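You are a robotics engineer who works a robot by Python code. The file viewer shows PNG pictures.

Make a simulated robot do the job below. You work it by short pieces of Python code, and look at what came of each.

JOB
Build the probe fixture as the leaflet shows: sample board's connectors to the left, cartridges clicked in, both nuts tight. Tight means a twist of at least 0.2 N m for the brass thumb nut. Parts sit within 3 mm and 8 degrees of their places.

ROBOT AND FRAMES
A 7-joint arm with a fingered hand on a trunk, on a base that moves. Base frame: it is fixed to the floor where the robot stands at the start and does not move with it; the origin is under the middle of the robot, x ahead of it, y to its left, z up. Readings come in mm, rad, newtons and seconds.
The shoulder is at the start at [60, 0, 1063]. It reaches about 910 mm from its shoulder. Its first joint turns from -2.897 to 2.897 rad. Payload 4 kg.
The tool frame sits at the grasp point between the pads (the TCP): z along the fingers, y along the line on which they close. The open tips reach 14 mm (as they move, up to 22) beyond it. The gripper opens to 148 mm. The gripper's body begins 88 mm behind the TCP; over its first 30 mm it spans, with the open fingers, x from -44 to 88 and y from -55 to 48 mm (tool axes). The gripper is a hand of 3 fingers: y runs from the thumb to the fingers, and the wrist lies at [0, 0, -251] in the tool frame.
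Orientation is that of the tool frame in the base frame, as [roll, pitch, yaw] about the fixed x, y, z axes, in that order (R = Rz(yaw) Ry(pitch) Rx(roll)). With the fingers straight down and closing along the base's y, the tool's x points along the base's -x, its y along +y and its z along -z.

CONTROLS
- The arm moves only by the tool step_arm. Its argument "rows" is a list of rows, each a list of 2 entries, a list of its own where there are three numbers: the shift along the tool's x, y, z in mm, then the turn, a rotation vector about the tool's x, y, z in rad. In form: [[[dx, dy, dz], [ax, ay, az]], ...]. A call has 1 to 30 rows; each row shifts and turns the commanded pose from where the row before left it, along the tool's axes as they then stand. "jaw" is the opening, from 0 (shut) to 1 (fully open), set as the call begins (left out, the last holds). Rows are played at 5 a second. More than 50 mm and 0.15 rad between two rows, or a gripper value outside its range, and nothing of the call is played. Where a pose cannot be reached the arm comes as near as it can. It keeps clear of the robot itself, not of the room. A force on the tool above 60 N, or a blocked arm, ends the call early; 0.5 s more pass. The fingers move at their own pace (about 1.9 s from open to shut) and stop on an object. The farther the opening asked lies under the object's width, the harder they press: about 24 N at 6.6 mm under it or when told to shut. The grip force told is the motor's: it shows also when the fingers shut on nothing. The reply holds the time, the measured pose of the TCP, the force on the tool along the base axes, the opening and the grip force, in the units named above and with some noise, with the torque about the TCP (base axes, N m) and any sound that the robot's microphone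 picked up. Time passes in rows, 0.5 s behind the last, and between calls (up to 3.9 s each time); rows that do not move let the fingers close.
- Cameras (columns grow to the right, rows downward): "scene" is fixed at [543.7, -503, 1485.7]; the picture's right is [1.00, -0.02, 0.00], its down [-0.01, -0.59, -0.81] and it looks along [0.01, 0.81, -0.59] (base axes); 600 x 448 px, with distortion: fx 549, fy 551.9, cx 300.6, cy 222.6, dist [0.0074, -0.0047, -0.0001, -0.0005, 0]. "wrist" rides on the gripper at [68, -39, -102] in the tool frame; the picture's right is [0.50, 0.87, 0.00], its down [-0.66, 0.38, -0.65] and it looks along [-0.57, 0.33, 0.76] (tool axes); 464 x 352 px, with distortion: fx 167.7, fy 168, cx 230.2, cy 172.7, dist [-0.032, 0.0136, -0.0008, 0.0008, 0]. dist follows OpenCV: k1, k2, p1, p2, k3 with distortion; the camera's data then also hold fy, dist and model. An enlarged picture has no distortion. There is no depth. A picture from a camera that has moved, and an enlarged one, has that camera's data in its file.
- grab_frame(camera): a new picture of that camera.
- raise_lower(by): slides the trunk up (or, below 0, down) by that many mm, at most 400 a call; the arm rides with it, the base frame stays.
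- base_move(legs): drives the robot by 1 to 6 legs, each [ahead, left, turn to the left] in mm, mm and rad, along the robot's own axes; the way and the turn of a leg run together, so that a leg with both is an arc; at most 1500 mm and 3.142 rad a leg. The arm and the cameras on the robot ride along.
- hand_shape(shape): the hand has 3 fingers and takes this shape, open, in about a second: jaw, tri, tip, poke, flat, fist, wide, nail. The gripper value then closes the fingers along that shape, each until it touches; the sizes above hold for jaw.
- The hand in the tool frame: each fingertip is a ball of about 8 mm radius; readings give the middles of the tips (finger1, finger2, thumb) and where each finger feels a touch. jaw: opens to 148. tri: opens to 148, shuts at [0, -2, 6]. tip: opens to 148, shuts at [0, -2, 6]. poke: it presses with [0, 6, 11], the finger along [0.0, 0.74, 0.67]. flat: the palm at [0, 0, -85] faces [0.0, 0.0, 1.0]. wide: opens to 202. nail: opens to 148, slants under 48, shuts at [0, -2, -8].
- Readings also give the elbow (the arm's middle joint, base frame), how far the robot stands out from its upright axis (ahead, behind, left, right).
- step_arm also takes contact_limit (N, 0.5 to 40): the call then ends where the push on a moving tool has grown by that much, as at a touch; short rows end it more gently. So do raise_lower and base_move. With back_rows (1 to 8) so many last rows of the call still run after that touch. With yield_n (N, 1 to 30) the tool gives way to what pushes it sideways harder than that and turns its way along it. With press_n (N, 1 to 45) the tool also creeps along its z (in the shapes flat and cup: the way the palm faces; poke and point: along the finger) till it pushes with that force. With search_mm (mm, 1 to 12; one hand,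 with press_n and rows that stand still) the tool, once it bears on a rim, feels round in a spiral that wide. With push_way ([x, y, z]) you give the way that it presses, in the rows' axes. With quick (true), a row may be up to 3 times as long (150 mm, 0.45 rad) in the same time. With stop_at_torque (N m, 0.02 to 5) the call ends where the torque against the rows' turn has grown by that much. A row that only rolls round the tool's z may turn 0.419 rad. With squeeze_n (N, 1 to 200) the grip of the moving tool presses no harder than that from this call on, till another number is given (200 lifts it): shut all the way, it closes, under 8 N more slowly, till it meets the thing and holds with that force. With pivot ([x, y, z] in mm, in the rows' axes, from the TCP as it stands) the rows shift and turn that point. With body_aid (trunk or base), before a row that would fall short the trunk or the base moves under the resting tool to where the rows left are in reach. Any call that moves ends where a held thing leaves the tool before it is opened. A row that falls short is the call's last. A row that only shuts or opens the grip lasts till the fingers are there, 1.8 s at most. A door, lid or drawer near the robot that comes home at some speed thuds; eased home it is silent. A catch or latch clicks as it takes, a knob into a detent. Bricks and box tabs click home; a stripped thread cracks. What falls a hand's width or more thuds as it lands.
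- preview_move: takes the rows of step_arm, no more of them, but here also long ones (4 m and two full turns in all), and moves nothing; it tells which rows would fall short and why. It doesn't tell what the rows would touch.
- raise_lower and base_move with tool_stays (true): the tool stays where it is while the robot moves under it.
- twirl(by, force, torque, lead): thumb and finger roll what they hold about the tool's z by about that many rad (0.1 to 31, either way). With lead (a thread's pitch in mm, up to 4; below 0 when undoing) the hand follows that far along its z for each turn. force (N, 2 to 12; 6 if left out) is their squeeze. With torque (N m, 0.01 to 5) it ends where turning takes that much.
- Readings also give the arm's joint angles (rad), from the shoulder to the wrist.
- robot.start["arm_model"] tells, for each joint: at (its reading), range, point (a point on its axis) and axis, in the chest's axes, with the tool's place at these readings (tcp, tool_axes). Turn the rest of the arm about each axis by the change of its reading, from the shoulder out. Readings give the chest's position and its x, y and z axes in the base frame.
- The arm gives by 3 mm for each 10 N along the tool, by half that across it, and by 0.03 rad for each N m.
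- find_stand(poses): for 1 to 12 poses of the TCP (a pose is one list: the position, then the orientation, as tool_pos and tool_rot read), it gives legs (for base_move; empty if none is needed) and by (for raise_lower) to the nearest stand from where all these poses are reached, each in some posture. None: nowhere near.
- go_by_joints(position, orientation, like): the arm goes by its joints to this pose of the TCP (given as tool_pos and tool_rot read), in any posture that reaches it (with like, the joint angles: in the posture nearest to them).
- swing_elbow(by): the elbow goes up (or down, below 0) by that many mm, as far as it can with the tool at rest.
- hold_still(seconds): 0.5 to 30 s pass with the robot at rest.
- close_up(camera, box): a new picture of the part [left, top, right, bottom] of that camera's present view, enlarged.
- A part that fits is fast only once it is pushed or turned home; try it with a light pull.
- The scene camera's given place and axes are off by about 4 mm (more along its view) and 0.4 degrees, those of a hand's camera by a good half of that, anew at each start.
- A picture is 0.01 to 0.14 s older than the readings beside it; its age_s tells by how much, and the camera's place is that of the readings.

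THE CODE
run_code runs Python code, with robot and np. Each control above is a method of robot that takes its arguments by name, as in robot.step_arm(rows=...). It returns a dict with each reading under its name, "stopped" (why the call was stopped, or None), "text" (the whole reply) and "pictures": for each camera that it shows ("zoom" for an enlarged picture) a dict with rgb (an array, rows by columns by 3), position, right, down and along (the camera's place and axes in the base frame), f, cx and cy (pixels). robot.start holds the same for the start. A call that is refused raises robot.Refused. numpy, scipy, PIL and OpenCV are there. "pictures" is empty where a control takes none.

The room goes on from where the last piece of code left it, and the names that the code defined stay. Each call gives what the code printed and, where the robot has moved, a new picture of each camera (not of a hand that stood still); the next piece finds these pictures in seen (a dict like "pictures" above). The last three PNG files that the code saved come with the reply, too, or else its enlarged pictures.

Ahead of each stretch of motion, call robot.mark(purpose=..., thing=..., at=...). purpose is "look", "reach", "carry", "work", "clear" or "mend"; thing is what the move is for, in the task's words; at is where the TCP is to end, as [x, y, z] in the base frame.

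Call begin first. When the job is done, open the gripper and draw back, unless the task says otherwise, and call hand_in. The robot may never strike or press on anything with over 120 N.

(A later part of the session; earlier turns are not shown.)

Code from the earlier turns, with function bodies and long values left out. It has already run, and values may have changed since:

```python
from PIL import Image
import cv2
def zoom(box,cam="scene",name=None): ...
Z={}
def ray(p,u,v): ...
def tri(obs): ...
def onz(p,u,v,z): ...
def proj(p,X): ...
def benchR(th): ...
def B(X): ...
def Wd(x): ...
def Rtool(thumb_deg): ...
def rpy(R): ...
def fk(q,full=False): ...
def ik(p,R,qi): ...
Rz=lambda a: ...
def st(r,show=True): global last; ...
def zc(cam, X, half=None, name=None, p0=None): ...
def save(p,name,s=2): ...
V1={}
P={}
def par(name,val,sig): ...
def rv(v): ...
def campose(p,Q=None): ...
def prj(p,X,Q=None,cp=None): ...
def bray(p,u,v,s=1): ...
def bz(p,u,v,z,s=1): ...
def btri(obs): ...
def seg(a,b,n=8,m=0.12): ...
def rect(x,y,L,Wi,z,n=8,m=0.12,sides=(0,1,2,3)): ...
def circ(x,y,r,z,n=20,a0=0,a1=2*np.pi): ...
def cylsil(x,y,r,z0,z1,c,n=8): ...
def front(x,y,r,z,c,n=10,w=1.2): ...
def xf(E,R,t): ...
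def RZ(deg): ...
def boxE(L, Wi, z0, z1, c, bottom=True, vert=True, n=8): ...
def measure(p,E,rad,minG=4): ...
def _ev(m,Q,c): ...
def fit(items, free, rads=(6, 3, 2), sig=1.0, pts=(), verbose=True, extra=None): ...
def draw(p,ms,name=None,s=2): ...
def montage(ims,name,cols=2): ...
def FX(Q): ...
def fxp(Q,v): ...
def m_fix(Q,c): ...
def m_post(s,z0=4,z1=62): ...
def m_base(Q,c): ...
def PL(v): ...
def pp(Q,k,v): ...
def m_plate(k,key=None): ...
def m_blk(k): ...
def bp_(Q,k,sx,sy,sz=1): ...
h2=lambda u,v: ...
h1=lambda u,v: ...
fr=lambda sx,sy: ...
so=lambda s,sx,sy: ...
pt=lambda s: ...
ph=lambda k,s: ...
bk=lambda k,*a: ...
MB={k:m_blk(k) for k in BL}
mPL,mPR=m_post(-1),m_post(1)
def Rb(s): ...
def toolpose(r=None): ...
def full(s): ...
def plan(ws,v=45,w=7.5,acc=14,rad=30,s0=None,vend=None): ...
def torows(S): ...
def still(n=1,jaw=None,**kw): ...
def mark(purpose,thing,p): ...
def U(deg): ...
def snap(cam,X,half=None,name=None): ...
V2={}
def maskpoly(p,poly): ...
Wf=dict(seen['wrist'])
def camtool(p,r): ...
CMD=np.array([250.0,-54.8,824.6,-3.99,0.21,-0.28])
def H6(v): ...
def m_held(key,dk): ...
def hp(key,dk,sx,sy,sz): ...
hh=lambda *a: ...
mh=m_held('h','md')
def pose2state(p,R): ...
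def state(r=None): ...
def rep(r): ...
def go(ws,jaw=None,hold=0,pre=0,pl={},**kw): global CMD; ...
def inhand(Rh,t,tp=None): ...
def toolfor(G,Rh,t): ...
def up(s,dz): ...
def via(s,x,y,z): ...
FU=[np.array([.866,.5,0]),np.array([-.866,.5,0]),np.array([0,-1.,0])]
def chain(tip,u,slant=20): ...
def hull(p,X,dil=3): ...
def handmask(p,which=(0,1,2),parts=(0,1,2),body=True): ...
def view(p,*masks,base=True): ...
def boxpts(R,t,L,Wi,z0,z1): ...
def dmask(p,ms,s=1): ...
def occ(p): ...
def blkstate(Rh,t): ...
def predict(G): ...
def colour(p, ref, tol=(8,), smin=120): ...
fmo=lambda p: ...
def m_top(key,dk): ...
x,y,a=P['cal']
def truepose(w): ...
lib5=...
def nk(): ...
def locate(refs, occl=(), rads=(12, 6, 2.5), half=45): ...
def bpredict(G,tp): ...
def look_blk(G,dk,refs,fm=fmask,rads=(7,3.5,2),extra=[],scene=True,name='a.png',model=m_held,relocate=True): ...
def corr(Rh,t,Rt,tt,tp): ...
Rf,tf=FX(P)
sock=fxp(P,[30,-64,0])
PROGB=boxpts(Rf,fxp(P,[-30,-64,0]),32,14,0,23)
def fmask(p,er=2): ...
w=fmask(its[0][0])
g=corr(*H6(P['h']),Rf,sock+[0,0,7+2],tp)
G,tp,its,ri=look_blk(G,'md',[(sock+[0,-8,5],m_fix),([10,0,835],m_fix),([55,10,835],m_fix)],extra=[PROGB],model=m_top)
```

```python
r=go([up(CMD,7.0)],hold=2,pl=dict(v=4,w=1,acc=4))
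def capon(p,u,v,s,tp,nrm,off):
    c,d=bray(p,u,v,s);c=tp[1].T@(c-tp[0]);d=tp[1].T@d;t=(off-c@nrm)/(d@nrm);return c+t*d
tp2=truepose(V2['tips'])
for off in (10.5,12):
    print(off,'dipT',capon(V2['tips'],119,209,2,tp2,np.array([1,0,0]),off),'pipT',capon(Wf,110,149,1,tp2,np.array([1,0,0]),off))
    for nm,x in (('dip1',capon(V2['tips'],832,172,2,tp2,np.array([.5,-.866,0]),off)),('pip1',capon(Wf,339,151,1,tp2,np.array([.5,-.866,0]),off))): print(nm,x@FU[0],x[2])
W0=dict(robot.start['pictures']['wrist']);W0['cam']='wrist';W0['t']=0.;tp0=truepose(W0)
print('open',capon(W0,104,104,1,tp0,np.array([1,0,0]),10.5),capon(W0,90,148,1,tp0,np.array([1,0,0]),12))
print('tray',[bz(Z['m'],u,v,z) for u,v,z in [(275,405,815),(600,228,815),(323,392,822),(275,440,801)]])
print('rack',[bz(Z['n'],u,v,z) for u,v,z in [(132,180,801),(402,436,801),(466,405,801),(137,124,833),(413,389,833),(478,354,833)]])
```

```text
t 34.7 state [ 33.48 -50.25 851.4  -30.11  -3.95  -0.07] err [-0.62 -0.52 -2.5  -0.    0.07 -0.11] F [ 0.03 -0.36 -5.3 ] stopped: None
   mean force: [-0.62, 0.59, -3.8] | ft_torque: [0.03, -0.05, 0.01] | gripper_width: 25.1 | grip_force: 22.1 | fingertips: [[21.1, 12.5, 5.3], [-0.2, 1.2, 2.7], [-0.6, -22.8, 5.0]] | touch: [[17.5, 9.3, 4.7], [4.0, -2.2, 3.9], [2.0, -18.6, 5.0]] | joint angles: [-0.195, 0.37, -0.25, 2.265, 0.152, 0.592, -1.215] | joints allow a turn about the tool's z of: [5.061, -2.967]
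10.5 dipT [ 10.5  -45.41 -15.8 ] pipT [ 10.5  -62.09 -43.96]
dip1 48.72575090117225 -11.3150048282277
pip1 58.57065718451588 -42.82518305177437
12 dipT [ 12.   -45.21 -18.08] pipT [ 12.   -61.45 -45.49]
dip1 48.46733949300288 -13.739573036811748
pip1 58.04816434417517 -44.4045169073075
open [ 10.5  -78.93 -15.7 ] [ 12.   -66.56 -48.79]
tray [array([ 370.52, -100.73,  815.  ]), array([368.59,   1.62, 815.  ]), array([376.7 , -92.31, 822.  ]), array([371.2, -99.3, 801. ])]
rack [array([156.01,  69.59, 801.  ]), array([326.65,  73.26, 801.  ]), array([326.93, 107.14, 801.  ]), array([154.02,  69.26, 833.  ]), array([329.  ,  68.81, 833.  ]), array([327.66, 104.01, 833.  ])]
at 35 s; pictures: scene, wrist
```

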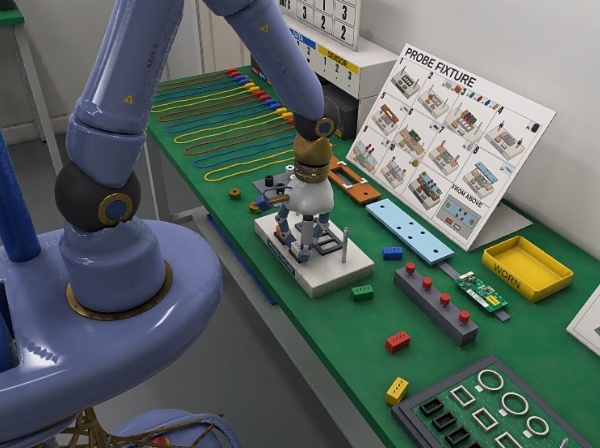

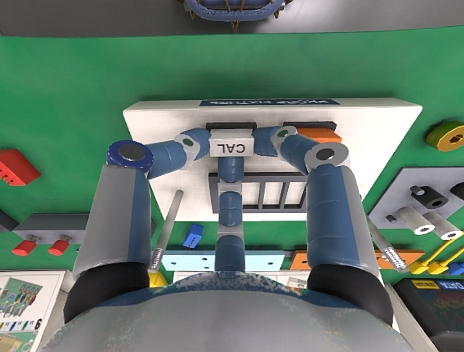

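```python
lib6=r'''
def chain(tip,u):
    ez=np.array([0,0,1.]);r=tip@u;s=np.radians(np.interp(r,[0,24,36,82],[52,36,27,-8]))
    return [33*u-92*ez,np.interp(r,[0,24,36,82],[46,56,60,66.5])*u+np.interp(r,[0,24,36,82],[-35,-42,-45,-49])*ez,tip+22.5*(np.sin(s)*u-np.cos(s)*ez),tip]
def tipsat(op): 
    op=np.ones(3)*op;return np.array([(o/2+8)*u+[0,0,5.8] for o,u in zip(op,FU)])
def spheres(op):
    C=[];N=[]
    for i,t in enumerate(tipsat(op)):
        ch=chain(t,FU[i])
        for j,(r0,r1,n) in enumerate([(11.5,11.5,8),(11.5,11,5),(11.5,8,6)]):
            for f in np.linspace(0,1,n): C.append(np.r_[ch[j]+f*(ch[j+1]-ch[j]),r0+f*(r1-r0)]);N.append('f%d.%d'%(i,j))
        for rr in (12,24,33): C.append(np.r_[rr*FU[i]+[0,0,-103],17]);N.append('palm')
        for rr in (12,22): C.append(np.r_[-rr*FU[i]+[0,0,-103],17]);N.append('palm')
    C.append([0,0,-103,18]);N.append('palm')
    for z in (-130,-160,-190,-220): C.append([0,0,z,44]);N.append('body')
    C.append([0,0,-251,52]);N.append('wrist')
    C+=[[76,-44,-114,17],[55,-32,-126,12]];N+=['cam','cam']
    return np.array(C),N
OB={}
def obox(n,x,y,yaw,L,Wi,z0,z1): OB[n]=('b',np.array([x,y,(z0+z1)/2]),RZ(yaw),np.array([L/2,Wi/2,(z1-z0)/2]))
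def ocyl(n,x,y,r,z0,z1): OB[n]=('c',np.array([x,y,(z0+z1)/2]),r,(z1-z0)/2)
def sdf(o,X):
    if o[0]=='b': d=np.abs((X-o[1])@o[2])-o[3]
    elif o[0]=='t': d=np.abs((X-o[1])@o[2])-o[3]
    else: Y=X-o[1];d=np.stack([np.hypot(Y[:,0],Y[:,1])-o[2],np.abs(Y[:,2])-o[3]],1)
    return np.linalg.norm(np.maximum(d,0),axis=1)+np.minimum(d.max(1),0)
def clear(S,op,skip=(),held=None,n=4,show=True):
    S=np.atleast_2d(S)
    if len(S)>1: S=np.vstack([np.linspace(a,b,6)[:-1] for a,b in zip(S[:-1],S[1:])]+[S[-1]])
    C,N=spheres(op)
    if held is not None: C=np.vstack([C,held]);N=N+['held']*len(held)
    X=np.vstack([C[:,:3]@Rb(s).T+s[:3] for s in S]);r=np.tile(C[:,3],len(S));out=[]
    for k,o in OB.items():
        if k in skip: continue
        d=sdf(o,X)-r;i=d.argmin();out.append((round(float(d[i]),1),k,N[i%len(C)],round(i//len(C)/5,1)))
    out.sort()
    if show: print('  clearance',out[:n])
    return out
def cgrip(c,iota,tau,off=0,h=15.2,lever=14.7):
    # tool pose that pinches a block (foot centre c) by its ends; finger 1 is the third finger and lies at azimuth iota
    lam=np.radians(iota+180);s=np.array([0,0,0,iota+120,-tau*np.sin(lam),tau*np.cos(lam)]);R=Rb(s)
    s[:3]=np.array(c)+[0,0,h]+off*U(iota+180)-R@(-lever*FU[0]+[0,0,5.8]);s[3]+=360*np.round((CMD[3]-s[3])/360);return s
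'''
open('lib6.py','w').write(lib6);exec(lib6)
zt,zb=P['zt'][0],P['zb'][0];fy=P['fx'][2]
obox('bench',0,300,0,2000,860,700,zt);obox('base',*fxp(P,[0,-18.5,0])[:2],fy,229,135,zt,zb);obox('frame',*fxp(P,[0,0,0])[:2],fy,104,52,zb,zb+7)
ocyl('postL',*fxp(P,[-85,0,0])[:2],4,zb,zb+78.3);ocyl('postR',*fxp(P,[85,0,0])[:2],4,zb,zb+78.3)
obox('prog',*fxp(P,[-30,-64,0])[:2],fy,32,14,zb,zb+23);obox('cal',*fxp(P,[30,-64,0])[:2],fy,32,14,zb,zb+23)
for k in ('red','green','yel','blue'): obox(k,*P[k],36,18,zt,zt+25)
obox('rack',241,88,0.6,174,35,zt,zt+33);obox('probes',240,88,0.6,152,16,zt,zt+53)
obox('bp',*P['bp'][:3],210,58,zt,P['bp'][3]);obox('op',*P['op'][:3],210,58,zt,P['op'][3]+5);obox('pcb',259,181,0.6,90,43,zt,zt+22)
obox('tray',520,0,0.6,300,200,zt,zt+22);obox('spacers',-235,52,0,75,85,zt,zt+32);obox('worn',290,290,0,140,95,zt,zt+32)
print([btri(o) for o in ([(Z['a'],96,0),(V1['leaf'],0,0)],)][:0])
tl=bz(Z['a'],0,0,1000)
LF=[bz(Z['i'],245,75,zt),bz(Z['o'],330,62,zt)];print(LF)
SL=[fxp(P,[(i-1.5)*23,0,0]) for i in range(4)]
for k,i,tau,off in (('green',3,35,0),('red',2,0,0),('blue',1,20,0),('yel',0,40,3.5)):
    g=cgrip([*P[k][:2],zt],P[k][2]+90,tau,off);print(k,g);clear(g,54,skip=(k,))
    OB.pop(k)
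    g=cgrip(SL[i],fy+180,tau,off);print('  at slot',g);clear(g,47,n=6);clear(up(g,-1.5),[-8,41,41],n=6)
    obox(k,*SL[i][:2],fy+90,36,18,zb,zb+19)
for k in ('red','green','yel','blue'): obox(k,*P[k],36,18,zt,zt+25)
```

```text
[]
[array([-272.67,  245.63,  800.97]), array([150.15, 254.57, 800.97])]
green [147.02   0.56 829.35 -74.08   8.51  33.95]
  clearance [(5.6, 'bench', 'f2.2', np.float64(0.0)), (6.0, 'base', 'f0.2', np.float64(0.0)), (16.0, 'postR', 'f0.2', np.float64(0.0)), (23.2, 'rack', 'f1.1', np.float64(0.0))]
  at slot [ 28.6    1.15 859.08 -59.37  -0.39  35.  ]
  clearance [(-0.3, 'frame', 'f2.2', np.float64(0.0)), (6.6, 'base', 'f2.2', np.float64(0.0)), (8.9, 'postR', 'palm', np.float64(0.0)), (9.5, 'cal', 'f2.2', np.float64(0.0)), (36.3, 'bench', 'f2.2', np.float64(0.0)), (49.6, 'prog', 'f2.2', np.float64(0.0))]
  clearance [(-1.0, 'frame', 'f2.2', np.float64(0.0)), (6.0, 'base', 'f2.2', np.float64(0.0)), (7.6, 'postR', 'palm', np.float64(0.0)), (10.9, 'cal', 'f2.2', np.float64(0.0)), (35.7, 'bench', 'f2.2', np.float64(0.0)), (50.0, 'prog', 'f2.2', np.float64(0.0))]
red [260.91 -15.79 821.97 -57.69   0.     0.  ]
  clearance [(7.2, 'bench', 'f0.2', np.float64(0.0)), (32.6, 'rack', 'f1.1', np.float64(0.0)), (33.8, 'probes', 'f1.0', np.float64(0.0)), (39.2, 'yel', 'f2.2', np.float64(0.0))]
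  at slot [ -0.38   0.84 851.7  -59.37   0.     0.  ]
  clearance [(0.2, 'frame', 'f0.2', np.float64(0.0)), (7.2, 'base', 'f0.2', np.float64(0.0)), (7.6, 'green', 'f2.2', np.float64(0.0)), (7.8, 'postL', 'f0.0', np.float64(0.0)), (11.5, 'cal', 'f2.2', np.float64(0.0)), (28.0, 'prog', 'f2.2', np.float64(0.0))]
  clearance [(-1.3, 'frame', 'f0.2', np.float64(0.0)), (5.7, 'base', 'f0.2', np.float64(0.0)), (7.0, 'green', 'f2.2', np.float64(0.0)), (12.4, 'cal', 'f2.2', np.float64(0.0)), (18.6, 'postL', 'f0.0', np.float64(0.0)), (27.7, 'prog', 'f2.2', np.float64(0.0))]
blue [ 82.11 117.71 826.65 -86.98   9.07  17.82]
  clearance [(4.0, 'bp', 'f1.2', np.float64(0.0)), (6.1, 'base', 'f2.1', np.float64(0.0)), (6.2, 'bench', 'f2.2', np.float64(0.0)), (33.1, 'rack', 'f1.1', np.float64(0.0))]
  at slot [-20.51   0.61 856.38 -59.37  -0.22  20.  ]
  clearance [(-0.1, 'frame', 'f2.2', np.float64(0.0)), (6.3, 'red', 'f2.2', np.float64(0.0)), (6.8, 'base', 'f2.2', np.float64(0.0)), (7.4, 'postL', 'f0.1', np.float64(0.0)), (12.3, 'cal', 'f2.1', np.float64(0.0)), (15.0, 'prog', 'f2.2', np.float64(0.0))]
  clearance [(-1.1, 'frame', 'f2.2', np.float64(0.0)), (5.1, 'red', 'f2.2', np.float64(0.0)), (5.9, 'base', 'f2.2', np.float64(0.0)), (13.0, 'cal', 'f2.1', np.float64(0.0)), (13.7, 'postL', 'f0.0', np.float64(0.0)), (15.4, 'prog', 'f2.2', np.float64(0.0))]
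yel [346.4  -75.31 830.06 -35.68 -16.47  36.45]
  clearance [(-11.6, 'tray', 'f2.2', np.float64(0.0)), (5.4, 'bench', 'f2.2', np.float64(0.0)), (79.1, 'rack', 'f1.0', np.float64(0.0)), (92.6, 'probes', 'f1.0', np.float64(0.0))]
  at slot [-35.71   0.45 859.79 -59.37  -0.44  40.  ]
  clearance [(-0.4, 'frame', 'f2.2', np.float64(0.0)), (4.1, 'blue', 'f2.2', np.float64(0.0)), (6.5, 'base', 'f2.2', np.float64(0.0)), (6.6, 'postL', 'f0.2', np.float64(0.0)), (8.2, 'prog', 'f2.1', np.float64(0.0)), (9.4, 'cal', 'f2.1', np.float64(0.0))]
  clearance [(-1.0, 'frame', 'f2.2', np.float64(0.0)), (2.2, 'blue', 'f2.2', np.float64(0.0)), (6.0, 'base', 'f2.2', np.float64(0.0)), (8.9, 'prog', 'f2.1', np.float64(0.0)), (9.1, 'cal', 'f2.1', np.float64(0.0)), (13.3, 'red', 'f2.2', np.float64(0.0))]
at 35 s; pictures: none, as the robot has not moved
```

```python
g=cgrip([*P['green'][:2],zt],P['green'][2]+90,35,h=15.5)
mid=(CMD+g)/2
ws=[up(CMD,45),via(CMD*.8+g*.2,55,-45,935),via(g,140,-5,925),via(g,152,-1,870),g]
S=plan(ws,s0=CMD,v=42,acc=11,rad=35);print(len(S));clear(S[1:],54,skip=('green','cal','frame'),n=6);clear(S,48,skip=('green',),n=3)
print(robot.preview_move(rows=torows(S))['text'])
```

```text
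16
  clearance [(4.6, 'prog', 'f0.2', np.float64(0.0)), (5.9, 'bench', 'f2.2', np.float64(14.0)), (6.3, 'base', 'f0.2', np.float64(14.0)), (6.9, 'postR', 'f1.2', np.float64(5.6)), (23.2, 'rack', 'f1.1', np.float64(14.0)), (29.7, 'probes', 'f1.0', np.float64(14.0))]
  clearance [(0.2, 'frame', 'f1.2', np.float64(0.0)), (3.1, 'prog', 'f0.2', np.float64(0.0)), (3.2, 'cal', 'f0.2', np.float64(0.0))]
every row is in reach
fingertips at the last pose, as now bent (base frame): [[660.0, 235.0, 840.0], [667.0, 214.0, 827.0], [648.0, 201.0, 819.0]]
at 35 s; pictures: scene, wrist
```

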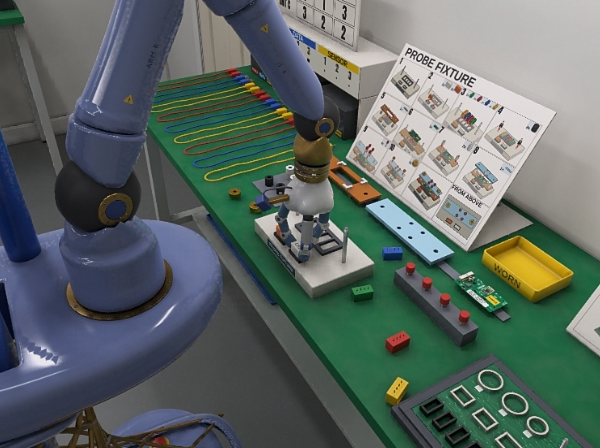

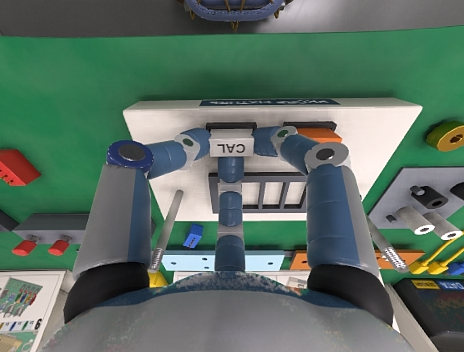

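```python
ws=[up(CMD,50),via(CMD*.8+g*.2,55,-45,947),via(g,142,-5,938),via(g,152,-1,870),g]
S=plan(ws,s0=CMD,v=42,acc=11,rad=35);clear(S[2:],54,skip=('green',))
mark('clear','white CAL module',up(CMD,50))
r=still(1,jaw=46)
mark('reach','green cartridge',g)
r=go(ws,jaw=54,hold=1,pl=dict(v=42,acc=11,rad=35))
def look_pick(k,refs=(),name='a.png',half=45):
    c=np.r_[P[k][:2],zt+10];ri=locate([(c,MB[k])]+list(refs),half=half);tp=truepose(ri[0][0])
    print('true tool',pose2state(*tp),'err',pose2state(*tp)-CMD,'noise',P[nk()])
    s=snap('scene',c+[0,0,15]);montage([dmask(p,[m]) for p,m in ri]+[draw(s,[MB[k]],s=1)],name);return tp
tp=look_pick('green',[([87,1,860],mPR)])
```

```text
clearance [(5.9, 'bench', 'f2.2', np.float64(13.0)), (6.3, 'base', 'f0.2', np.float64(13.0)), (14.4, 'cal', 'f0.2', np.float64(0.0)), (14.6, 'prog', 'f0.2', np.float64(0.0))]
t 36.6 state [ 33.51 -50.61 851.6  -30.11  -3.97   0.01] err [-0.58 -0.88 -2.3  -0.    0.05 -0.03] F [-0.36 -1.28  2.  ] stopped: None
   mean force: [0.28, -0.08, 0.5] | ft_torque: [0.0, 0.02, 0.0] | gripper_width: 47.6 | grip_force: 0.0 | fingertips: [[28.9, 16.9, 6.2], [-24.0, 14.1, 5.2], [0.2, -31.2, 6.2]] | touch: [-, [-21.2, 17.8, 13.6], -] | joint angles: [-0.195, 0.37, -0.25, 2.265, 0.154, 0.593, -1.215] | joints allow a turn about the tool's z of: [5.061, -2.967]
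t 40.0 state [149.09   1.83 828.2  -74.03   8.03  33.93] err [ 2.07  1.27 -1.45  0.05 -0.48 -0.02] F [ 0.77  0.37 -0.8 ] stopped: None
   ft_torque: [0.0, -0.02, 0.02] | gripper_width: 54.2 | grip_force: 0.0 | fingertips: [[30.4, 16.5, 6.5], [-29.8, 17.1, 5.9], [0.1, -35.0, 5.8]] | joint angles: [0.391, 0.726, -0.33, 1.934, 0.915, 1.056, -1.642] | joints allow a turn about the tool's z of: [4.887, -2.967]
true tool [150.93   1.3  828.09 -74.01   8.08  33.81] err [ 3.91  0.74 -1.57  0.06 -0.43 -0.14] noise [ 0.47 -1.81  0.35 -0.79 -1.04 -0.54]
at 40 s; pictures: scene, wrist, a.png
```

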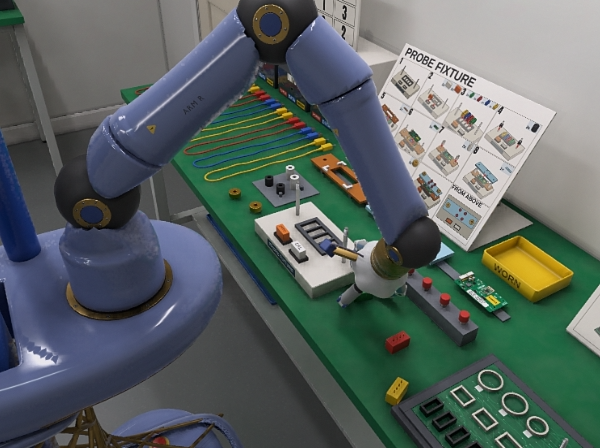

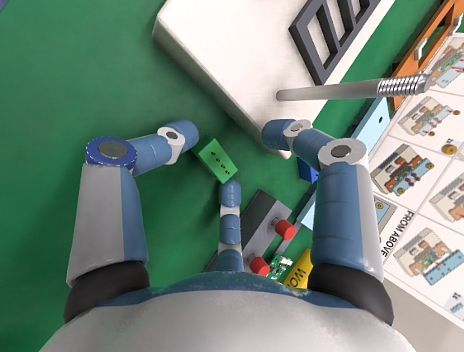

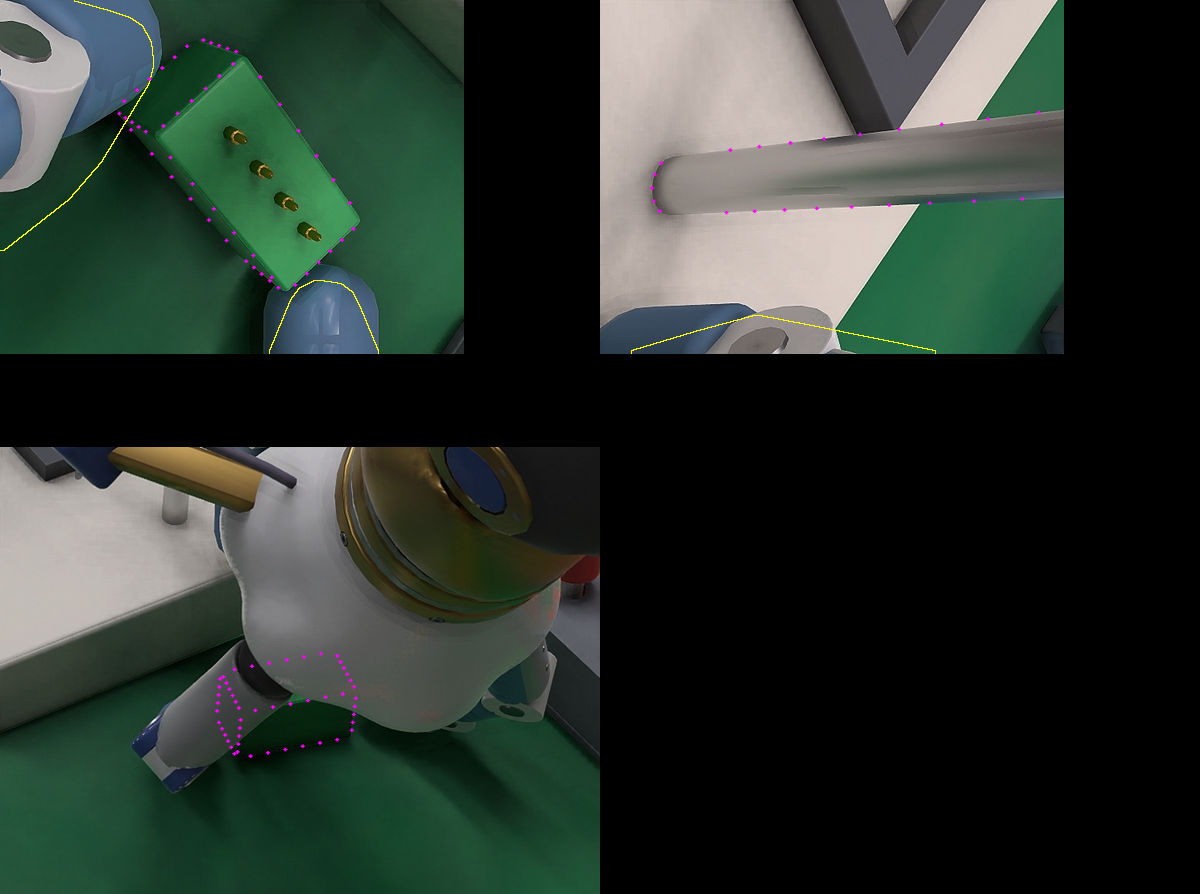

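```python
def sync(tp):
    global CMD
    CMD=pose2state(*tp)
sync(tp)
r=go([g],pl=dict(v=3,w=1,acc=3),hold=8,jaw=0,squeeze_n=7)
def look_held(k,dk,refs,name='a.png',fm=fmask):
    v=np.r_[P[k][:2],zt,P[k][2],0,0];ri=locate(refs)
    w=snap('wrist',v[:3]+[0,0,12],half=42);tp=truepose(w);par('h',v,[3,3,2,6,6,6]);m=m_held('h',dk);w=fm(w)
    fit([(w,m)],['h'],rads=(14,8,4,2),verbose=False);print('true tool',pose2state(*tp),'err',pose2state(*tp)-CMD,'\nheld',P['h'],'was',v)
    montage([dmask(w,[m],2)],name,1);return inhand(*H6(P['h']),tp),tp,w
G,tp,w=look_held('green','cd',[([87,1,860],mPR),([50,10,835],m_fix)])
```

```text
t 42.4 state [144.6    1.32 830.2  -74.25   8.84  33.76] err [-2.42  0.77  0.55 -0.17  0.33 -0.18] F [-0.56  0.65  0.9 ] stopped: None
   mean force: [-0.19, 0.07, -0.08] | ft_torque: [-0.02, 0.0, -0.02] | gripper_width: 30.5 | grip_force: 7.2 | fingertips: [[0.6, 0.9, 2.8], [-20.7, 15.2, 4.7], [0.3, -27.9, 5.1]] | touch: [[-4.4, -2.5, 3.7], [-18.5, 10.1, 5.0], [-1.7, -22.3, 4.0]] | joint angles: [0.389, 0.71, -0.325, 1.958, 0.927, 1.044, -1.651] | joints allow a turn about the tool's z of: [4.887, -2.967]
true tool [146.16   0.49 830.46 -74.25   8.92  33.85] err [-0.85 -0.07  0.81 -0.17  0.4  -0.1 ] 
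held [159.62  -2.12 800.83  68.28  -2.64 -11.94] was [155.47  -1.56 800.97  75.92   0.     0.  ]
at 42 s; pictures: scene, wrist, a.png
```

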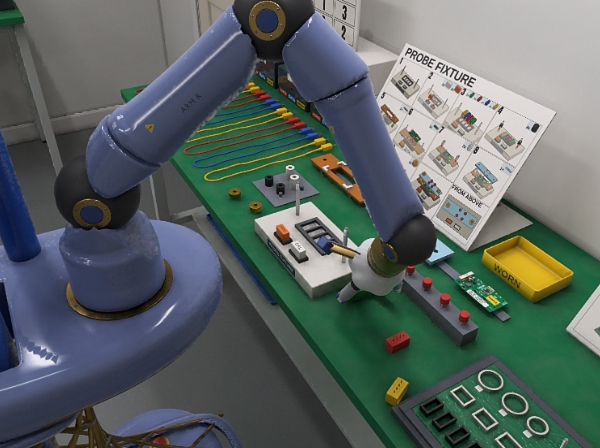

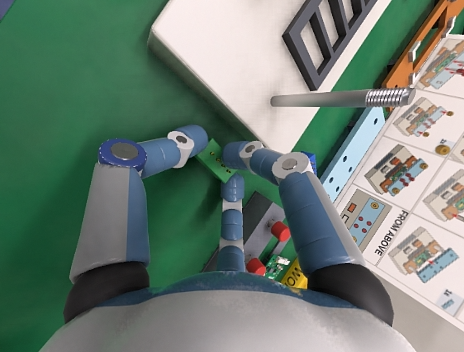

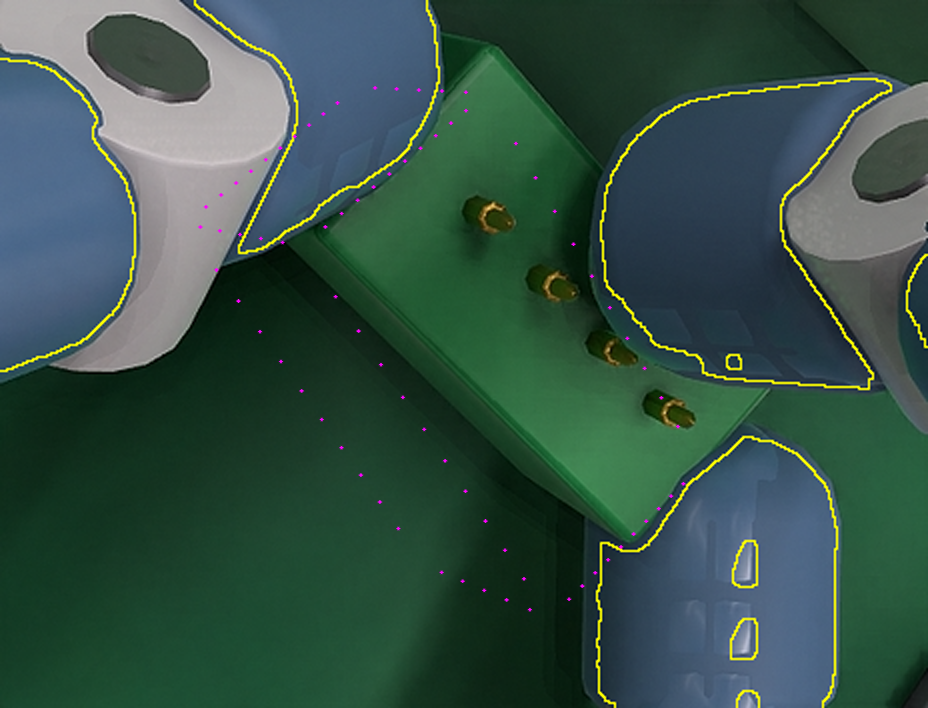

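```python
hc=lambda *a:hp('h','cd',*a)
par('h',np.r_[P['green'][:2],zt,P['green'][2],0,0],[4,4,3,15,15,15])
fit([],['h'],pts=[(w,hc(-1,1,1),h2(496,44)),(w,hc(-1,-1,1),h2(321,235)),(w,hc(1,-1,1),h2(633,543)),(w,hc(1,1,1),h2(772,390)),(w,hc(-1,-1,0),h2(284,243))],rads=(4,))
mc=m_held('h','cd');fit([(w,mc)],['h'],rads=(3,2))
Rh,t=H6(P['h'])
for u,v in [(474,209),(540,279),(600,347),(657,406)]:
    c,d=bray(w,u,v,2);c=Rh.T@(c-t);d=Rh.T@d;print(c+d*(P['cd'][2]-c[2])/d[2])
for u,v in [(513,223),(577,294),(636,359),(694,420)]:
    c,d=bray(w,u,v,2);c=Rh.T@(c-t);d=Rh.T@d;print(c+d*(-c[1])/d[1])
montage([dmask(w,[mc],2)],'a.png',1)
```

```text
n 10 median px 0.35
  h [154.06  -2.26 804.39  77.78   0.51  -9.37] +- [0.39 0.83 1.07 0.29 0.92 1.09]
n 24 median px 0.36
  h [153.85  -2.86 804.6   78.02  -0.8   -9.52] +- [0.16 0.25 0.39 0.33 0.33 0.52]
[-11.07  -0.16  18.49]
[-3.7   0.13 18.49]
[ 3.67  0.2  18.49]
[10.8   0.56 18.49]
[-10.06   0.    22.27]
[-3.11  0.   22.79]
[ 3.6   0.   23.36]
[10.09  0.   24.35]
at 42 s; pictures: a.png
```

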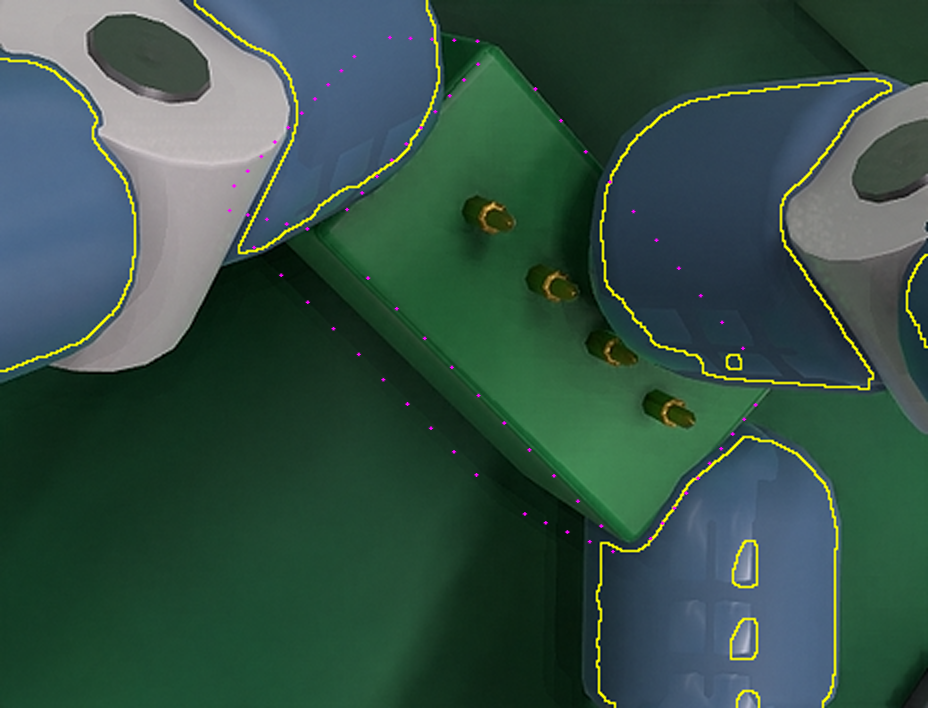

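```python
par('h',np.r_[P['green'][:2],zt,P['green'][2],0,0],[4,4,3,15,15,15])
fit([],['h'],pts=[(w,hc(-1,1,1),h2(496,44)),(w,hc(-1,-1,1),h2(321,235)),(w,hc(1,-1,1),h2(633,543)),(w,hc(1,1,1),h2(772,390)),(w,hc(1,-1,0),h2(520,472))],rads=(4,))
fit([(w,mc)],['h'],rads=(3,2))
Rh,t=H6(P['h'])
for u,v in [(513,223),(577,294),(636,359),(694,420)]:
    c,d=bray(w,u,v,2);c=Rh.T@(c-t);d=Rh.T@d;print(c+d*(-c[1])/d[1])
montage([dmask(w,[mc],2)],'a.png',1)
```

```text
n 10 median px 0.4
  h [151.62  -1.63 801.92  79.97  -0.23  -3.83] +- [0.16 0.48 0.69 0.3  0.5  0.61]
n 46 median px 0.28
  h [151.45  -1.39 801.93  79.48   0.59  -3.03] +- [0.06 0.25 0.33 0.18 0.35 0.26]
[-11.08  -0.    24.94]
[-3.85  0.   24.94]
[ 3.16  0.   25.04]
[ 9.84  0.   25.82]
at 42 s; pictures: a.png
```

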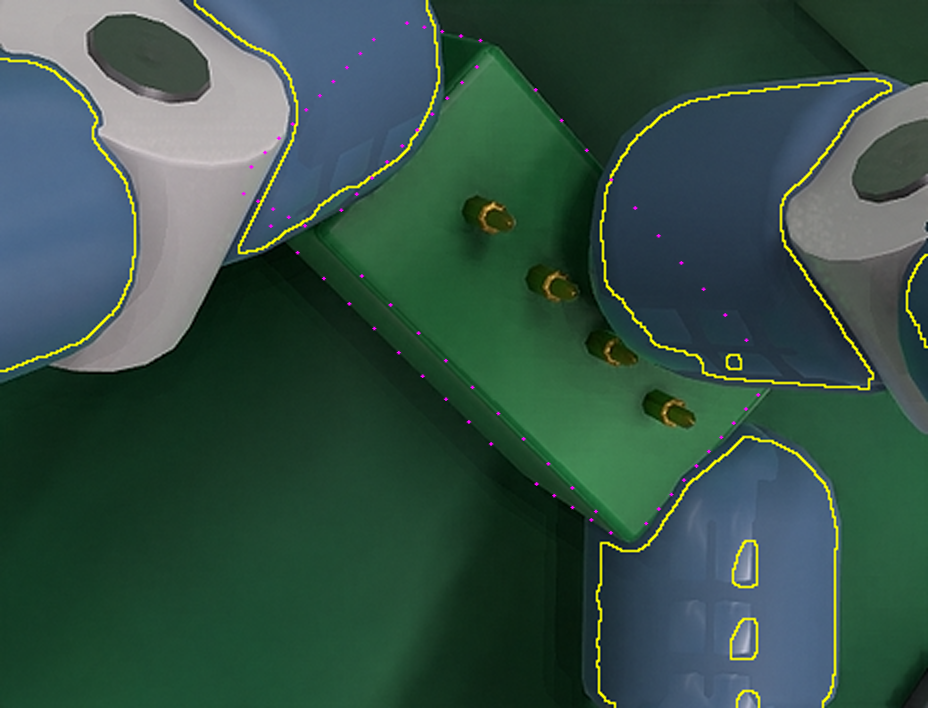

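```python
def heldS(G,L,Wi,h,r=4):
    X=np.array([(a,b,z) for a in np.linspace(-L/2+r,L/2-r,max(2,int(L/8))) for b in np.linspace(-Wi/2+r,Wi/2-r,max(2,int(Wi/8))) for z in (min(r,h/2),max(h-r,h/2))]);return np.c_[X@G[0].T+G[1],np.full(len(X),r)]
def curop(): return np.array([2*(np.array(t)@u-8) for t,u in zip(last['fingertips'],FU)])
G=inhand(*H6(P['h']),tp);sync(tp)
Rf,tf=FX(P);Rs=Rf@RZ(90)
g=toolfor(G,Rs,SL[3]+[0,0,7+6]);print(g)
ws=[via(CMD,CMD[0]+3,CMD[1],955),via(g,g[0],g[1],955),g]
S=plan(ws,s0=CMD,v=42,acc=11,rad=30);print(len(S));clear(S[2:],curop(),skip=('green',),held=heldS(G,36,18,19))
mark('carry','green cartridge',g)
r=go(ws,hold=1,pl=dict(v=42,acc=11,rad=30),squeeze_n=16)
CALB=boxpts(Rf,fxp(P,[30,-64,0]),32,14,0,23)
G,tp,its,ri=look_blk(G,'cd',[([-10,0,835],m_fix),(SL[3]+[5,-10,5],m_fix),([87,1,850],mPR)],extra=[PROGB,CALB],scene=False)
print('slot',SL[3],fy+90)
```

```text
[ 33.2    2.65 872.45 -63.52   1.22  37.79]
12
  clearance [(6.0, 'frame', 'held', np.float64(9.0)), (13.0, 'base', 'held', np.float64(9.0)), (16.7, 'postR', 'held', np.float64(4.4)), (17.2, 'cal', 'f2.2', np.float64(9.0))]
t 45.1 state [ 29.71   3.46 874.4  -63.27   1.18  37.94] err [-3.49  0.8   1.95  0.25 -0.03  0.16] F [-0.1  -0.18  0.  ] stopped: None
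   ft_torque: [0.02, 0.0, -0.04] | gripper_width: 29.2 | grip_force: 11.5 | fingertips: [[-1.4, 0.2, 1.6], [-21.9, 14.0, 4.9], [0.1, -27.4, 6.6]] | touch: [[-5.7, -3.0, 3.1], [-19.8, 8.8, 4.3], [-2.2, -22.6, 6.3]] | joint angles: [0.201, 0.567, -0.246, 2.046, 0.878, 1.059, -1.539] | joints allow a turn about the tool's z of: [4.712, -1.571]
true tool [ 31.39   3.05 874.04 -63.33   1.25  37.94] err [-1.81  0.39  1.59  0.18  0.03  0.15] 
pred [ 35.43   1.73 845.27  90.77   0.14   0.15] 
seen [ 35.48   2.1  844.41  89.74   0.55   2.17] noise [ 0.61 -1.75  0.96  0.91 -0.37 -0.81]
slot [ 37.32   1.25 830.7 ] 90.63194717158767
at 45 s; pictures: scene, wrist, a.png
```

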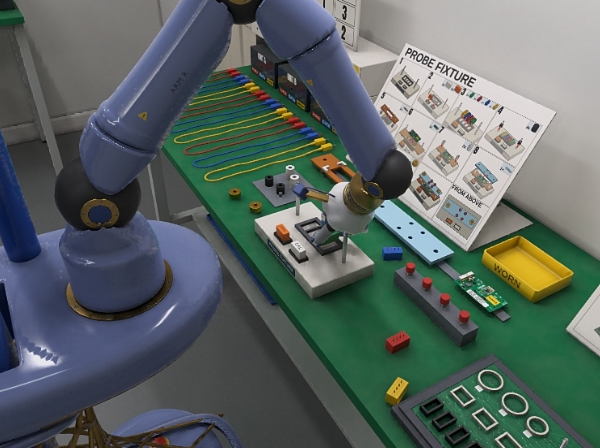

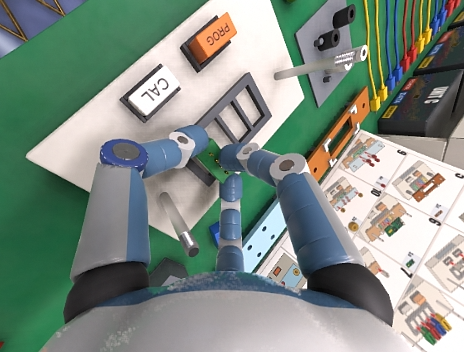

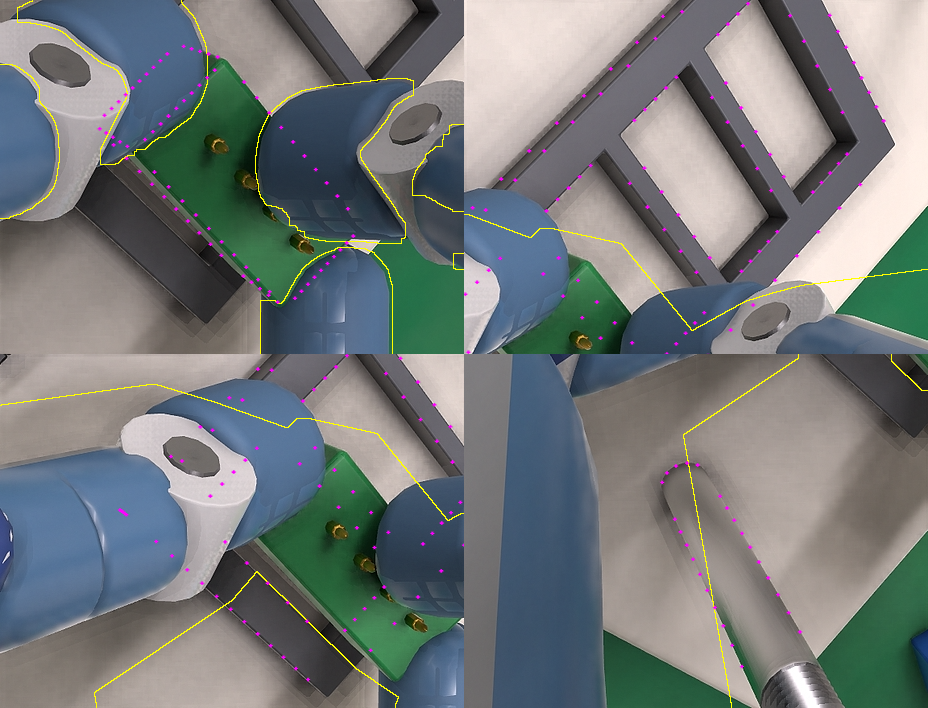

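```python
w=snap('wrist',P['h'][:3]+[0,0,14],half=36);s=snap('scene',P['h'][:3]+[0,0,8])
Image.fromarray(draw(w,[mc],s=2)).save('a.png');Image.fromarray(draw(s,[mc],s=2)).save('b.png')
```

```text
at 45 s; pictures: a.png, b.png
```

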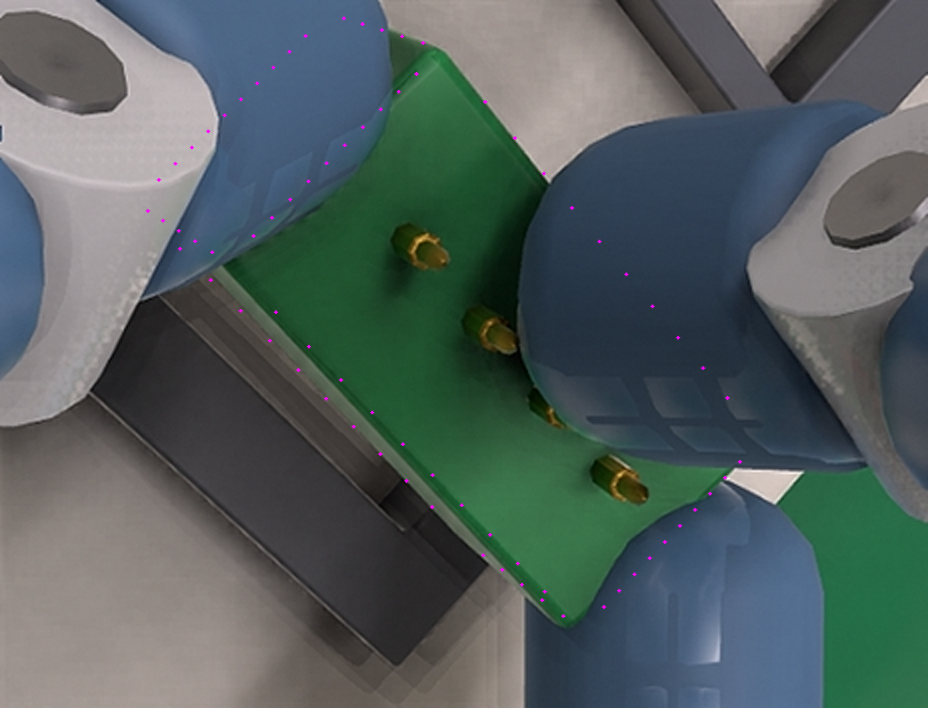

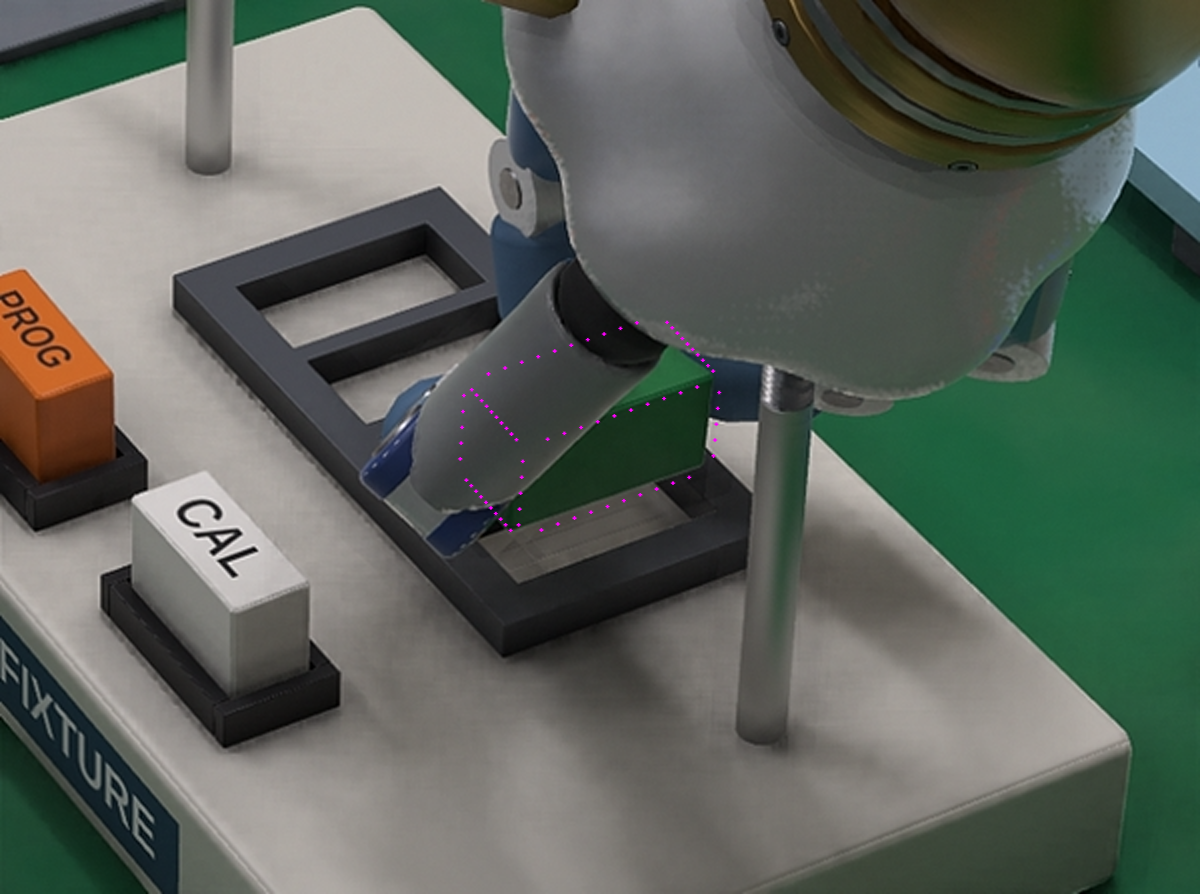

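```python
def pinE(h,c):
    return np.vstack([np.vstack([cylsil(x,0,1.15,h+0.3,h+3.2,c,2),front(x,0,1.15,h,c,3,1.0)]) for x in (-11,-3.67,3.67,11)])
def m_cart(key,dk='cd',bottom=True):
    def m(Q,c):
        L,Wi,h=Q[dk];R,t=H6(Q[key]);cl=R.T@(c-t);E,M=boxE(L,Wi,0 if bottom else 8,h,cl,n=10,bottom=bottom);E2=pinE(h,cl)
        return xf(np.vstack([E,E2]),R,t),np.r_[M,np.ones(len(E2),bool)]
    return m
m_cart_top=lambda key,dk:m_cart(key,dk,False)
pin=lambda x:(lambda Q:H6(Q['h'])[0]@np.array([x,0,Q['cd'][2]])+H6(Q['h'])[1])
par('h',P['h'],[3,3,3,6,6,6])
fit([],['h'],pts=[(w,hc(-1,1,1),h2(437,46)),(w,hc(1,-1,1),h2(568,630)),(w,pin(-11),h2(405,240)),(w,pin(-3.67),h2(477,322)),(w,pin(11),h2(605,471)),(s,hc(1,-1,1),h2(714,373)),(s,hc(1,-1,0),h2(707,467))],rads=(4,))
mc=m_cart('h');w=fmask(w);s['tp']=tp;s=view(fmask(s),handmask(s,(2,),(0,1),False));maskpoly(s,[(0,0),(600,0),(600,200),(335,172),(255,262),(0,262)])
fit([(w,mc),(s,mc)],['h'],rads=(3,2))
montage([dmask(w,[mc]),dmask(s,[mc])],'a.png')
```

```text
n 14 median px 0.64
  h [ 37.04  -0.45 846.96  90.07  -2.62   0.13] +- [0.55 0.5  0.51 0.35 0.87 1.59]
n 60 median px 0.62
  h [ 36.86  -0.91 847.48  89.96  -3.64   1.08] +- [0.09 0.18 0.21 0.18 0.36 0.25]
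at 45 s; pictures: a.png
```

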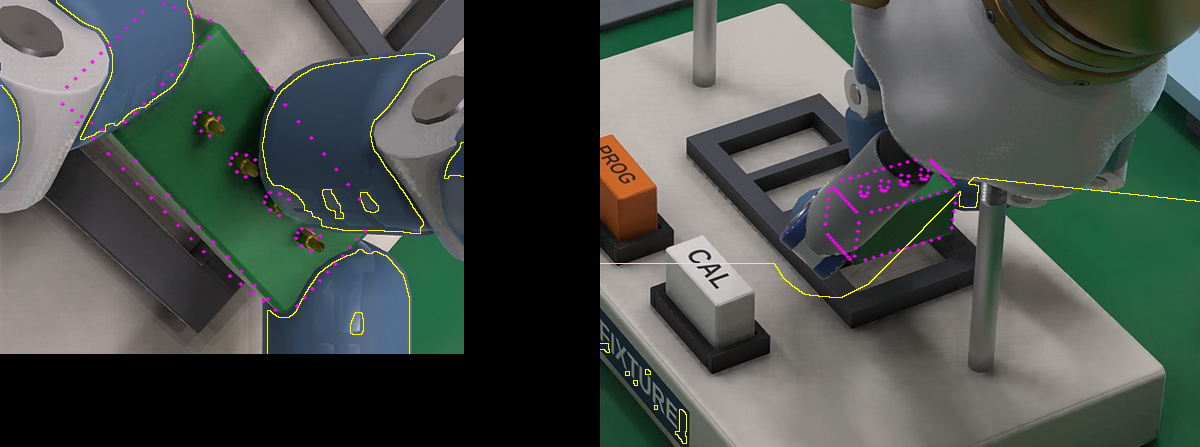

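```python
w2=snap('wrist',P['h'][:3]+[0,0,6],half=40)
im=draw(w2,[m_fix],s=3);Image.fromarray(im[150:1062,100:1200]).save('a.png')
im=cv2.resize(np.clip(s['rgb'].astype(float)*1.8,0,255).astype(np.uint8)[150:300,220:400],None,fx=6,fy=6,interpolation=cv2.INTER_CUBIC);Image.fromarray(im).save('b.png')
print(campose(w2)[0])
```

```text
[ 59.64 -63.32 979.3 ]
at 45 s; pictures: a.png, b.png
```

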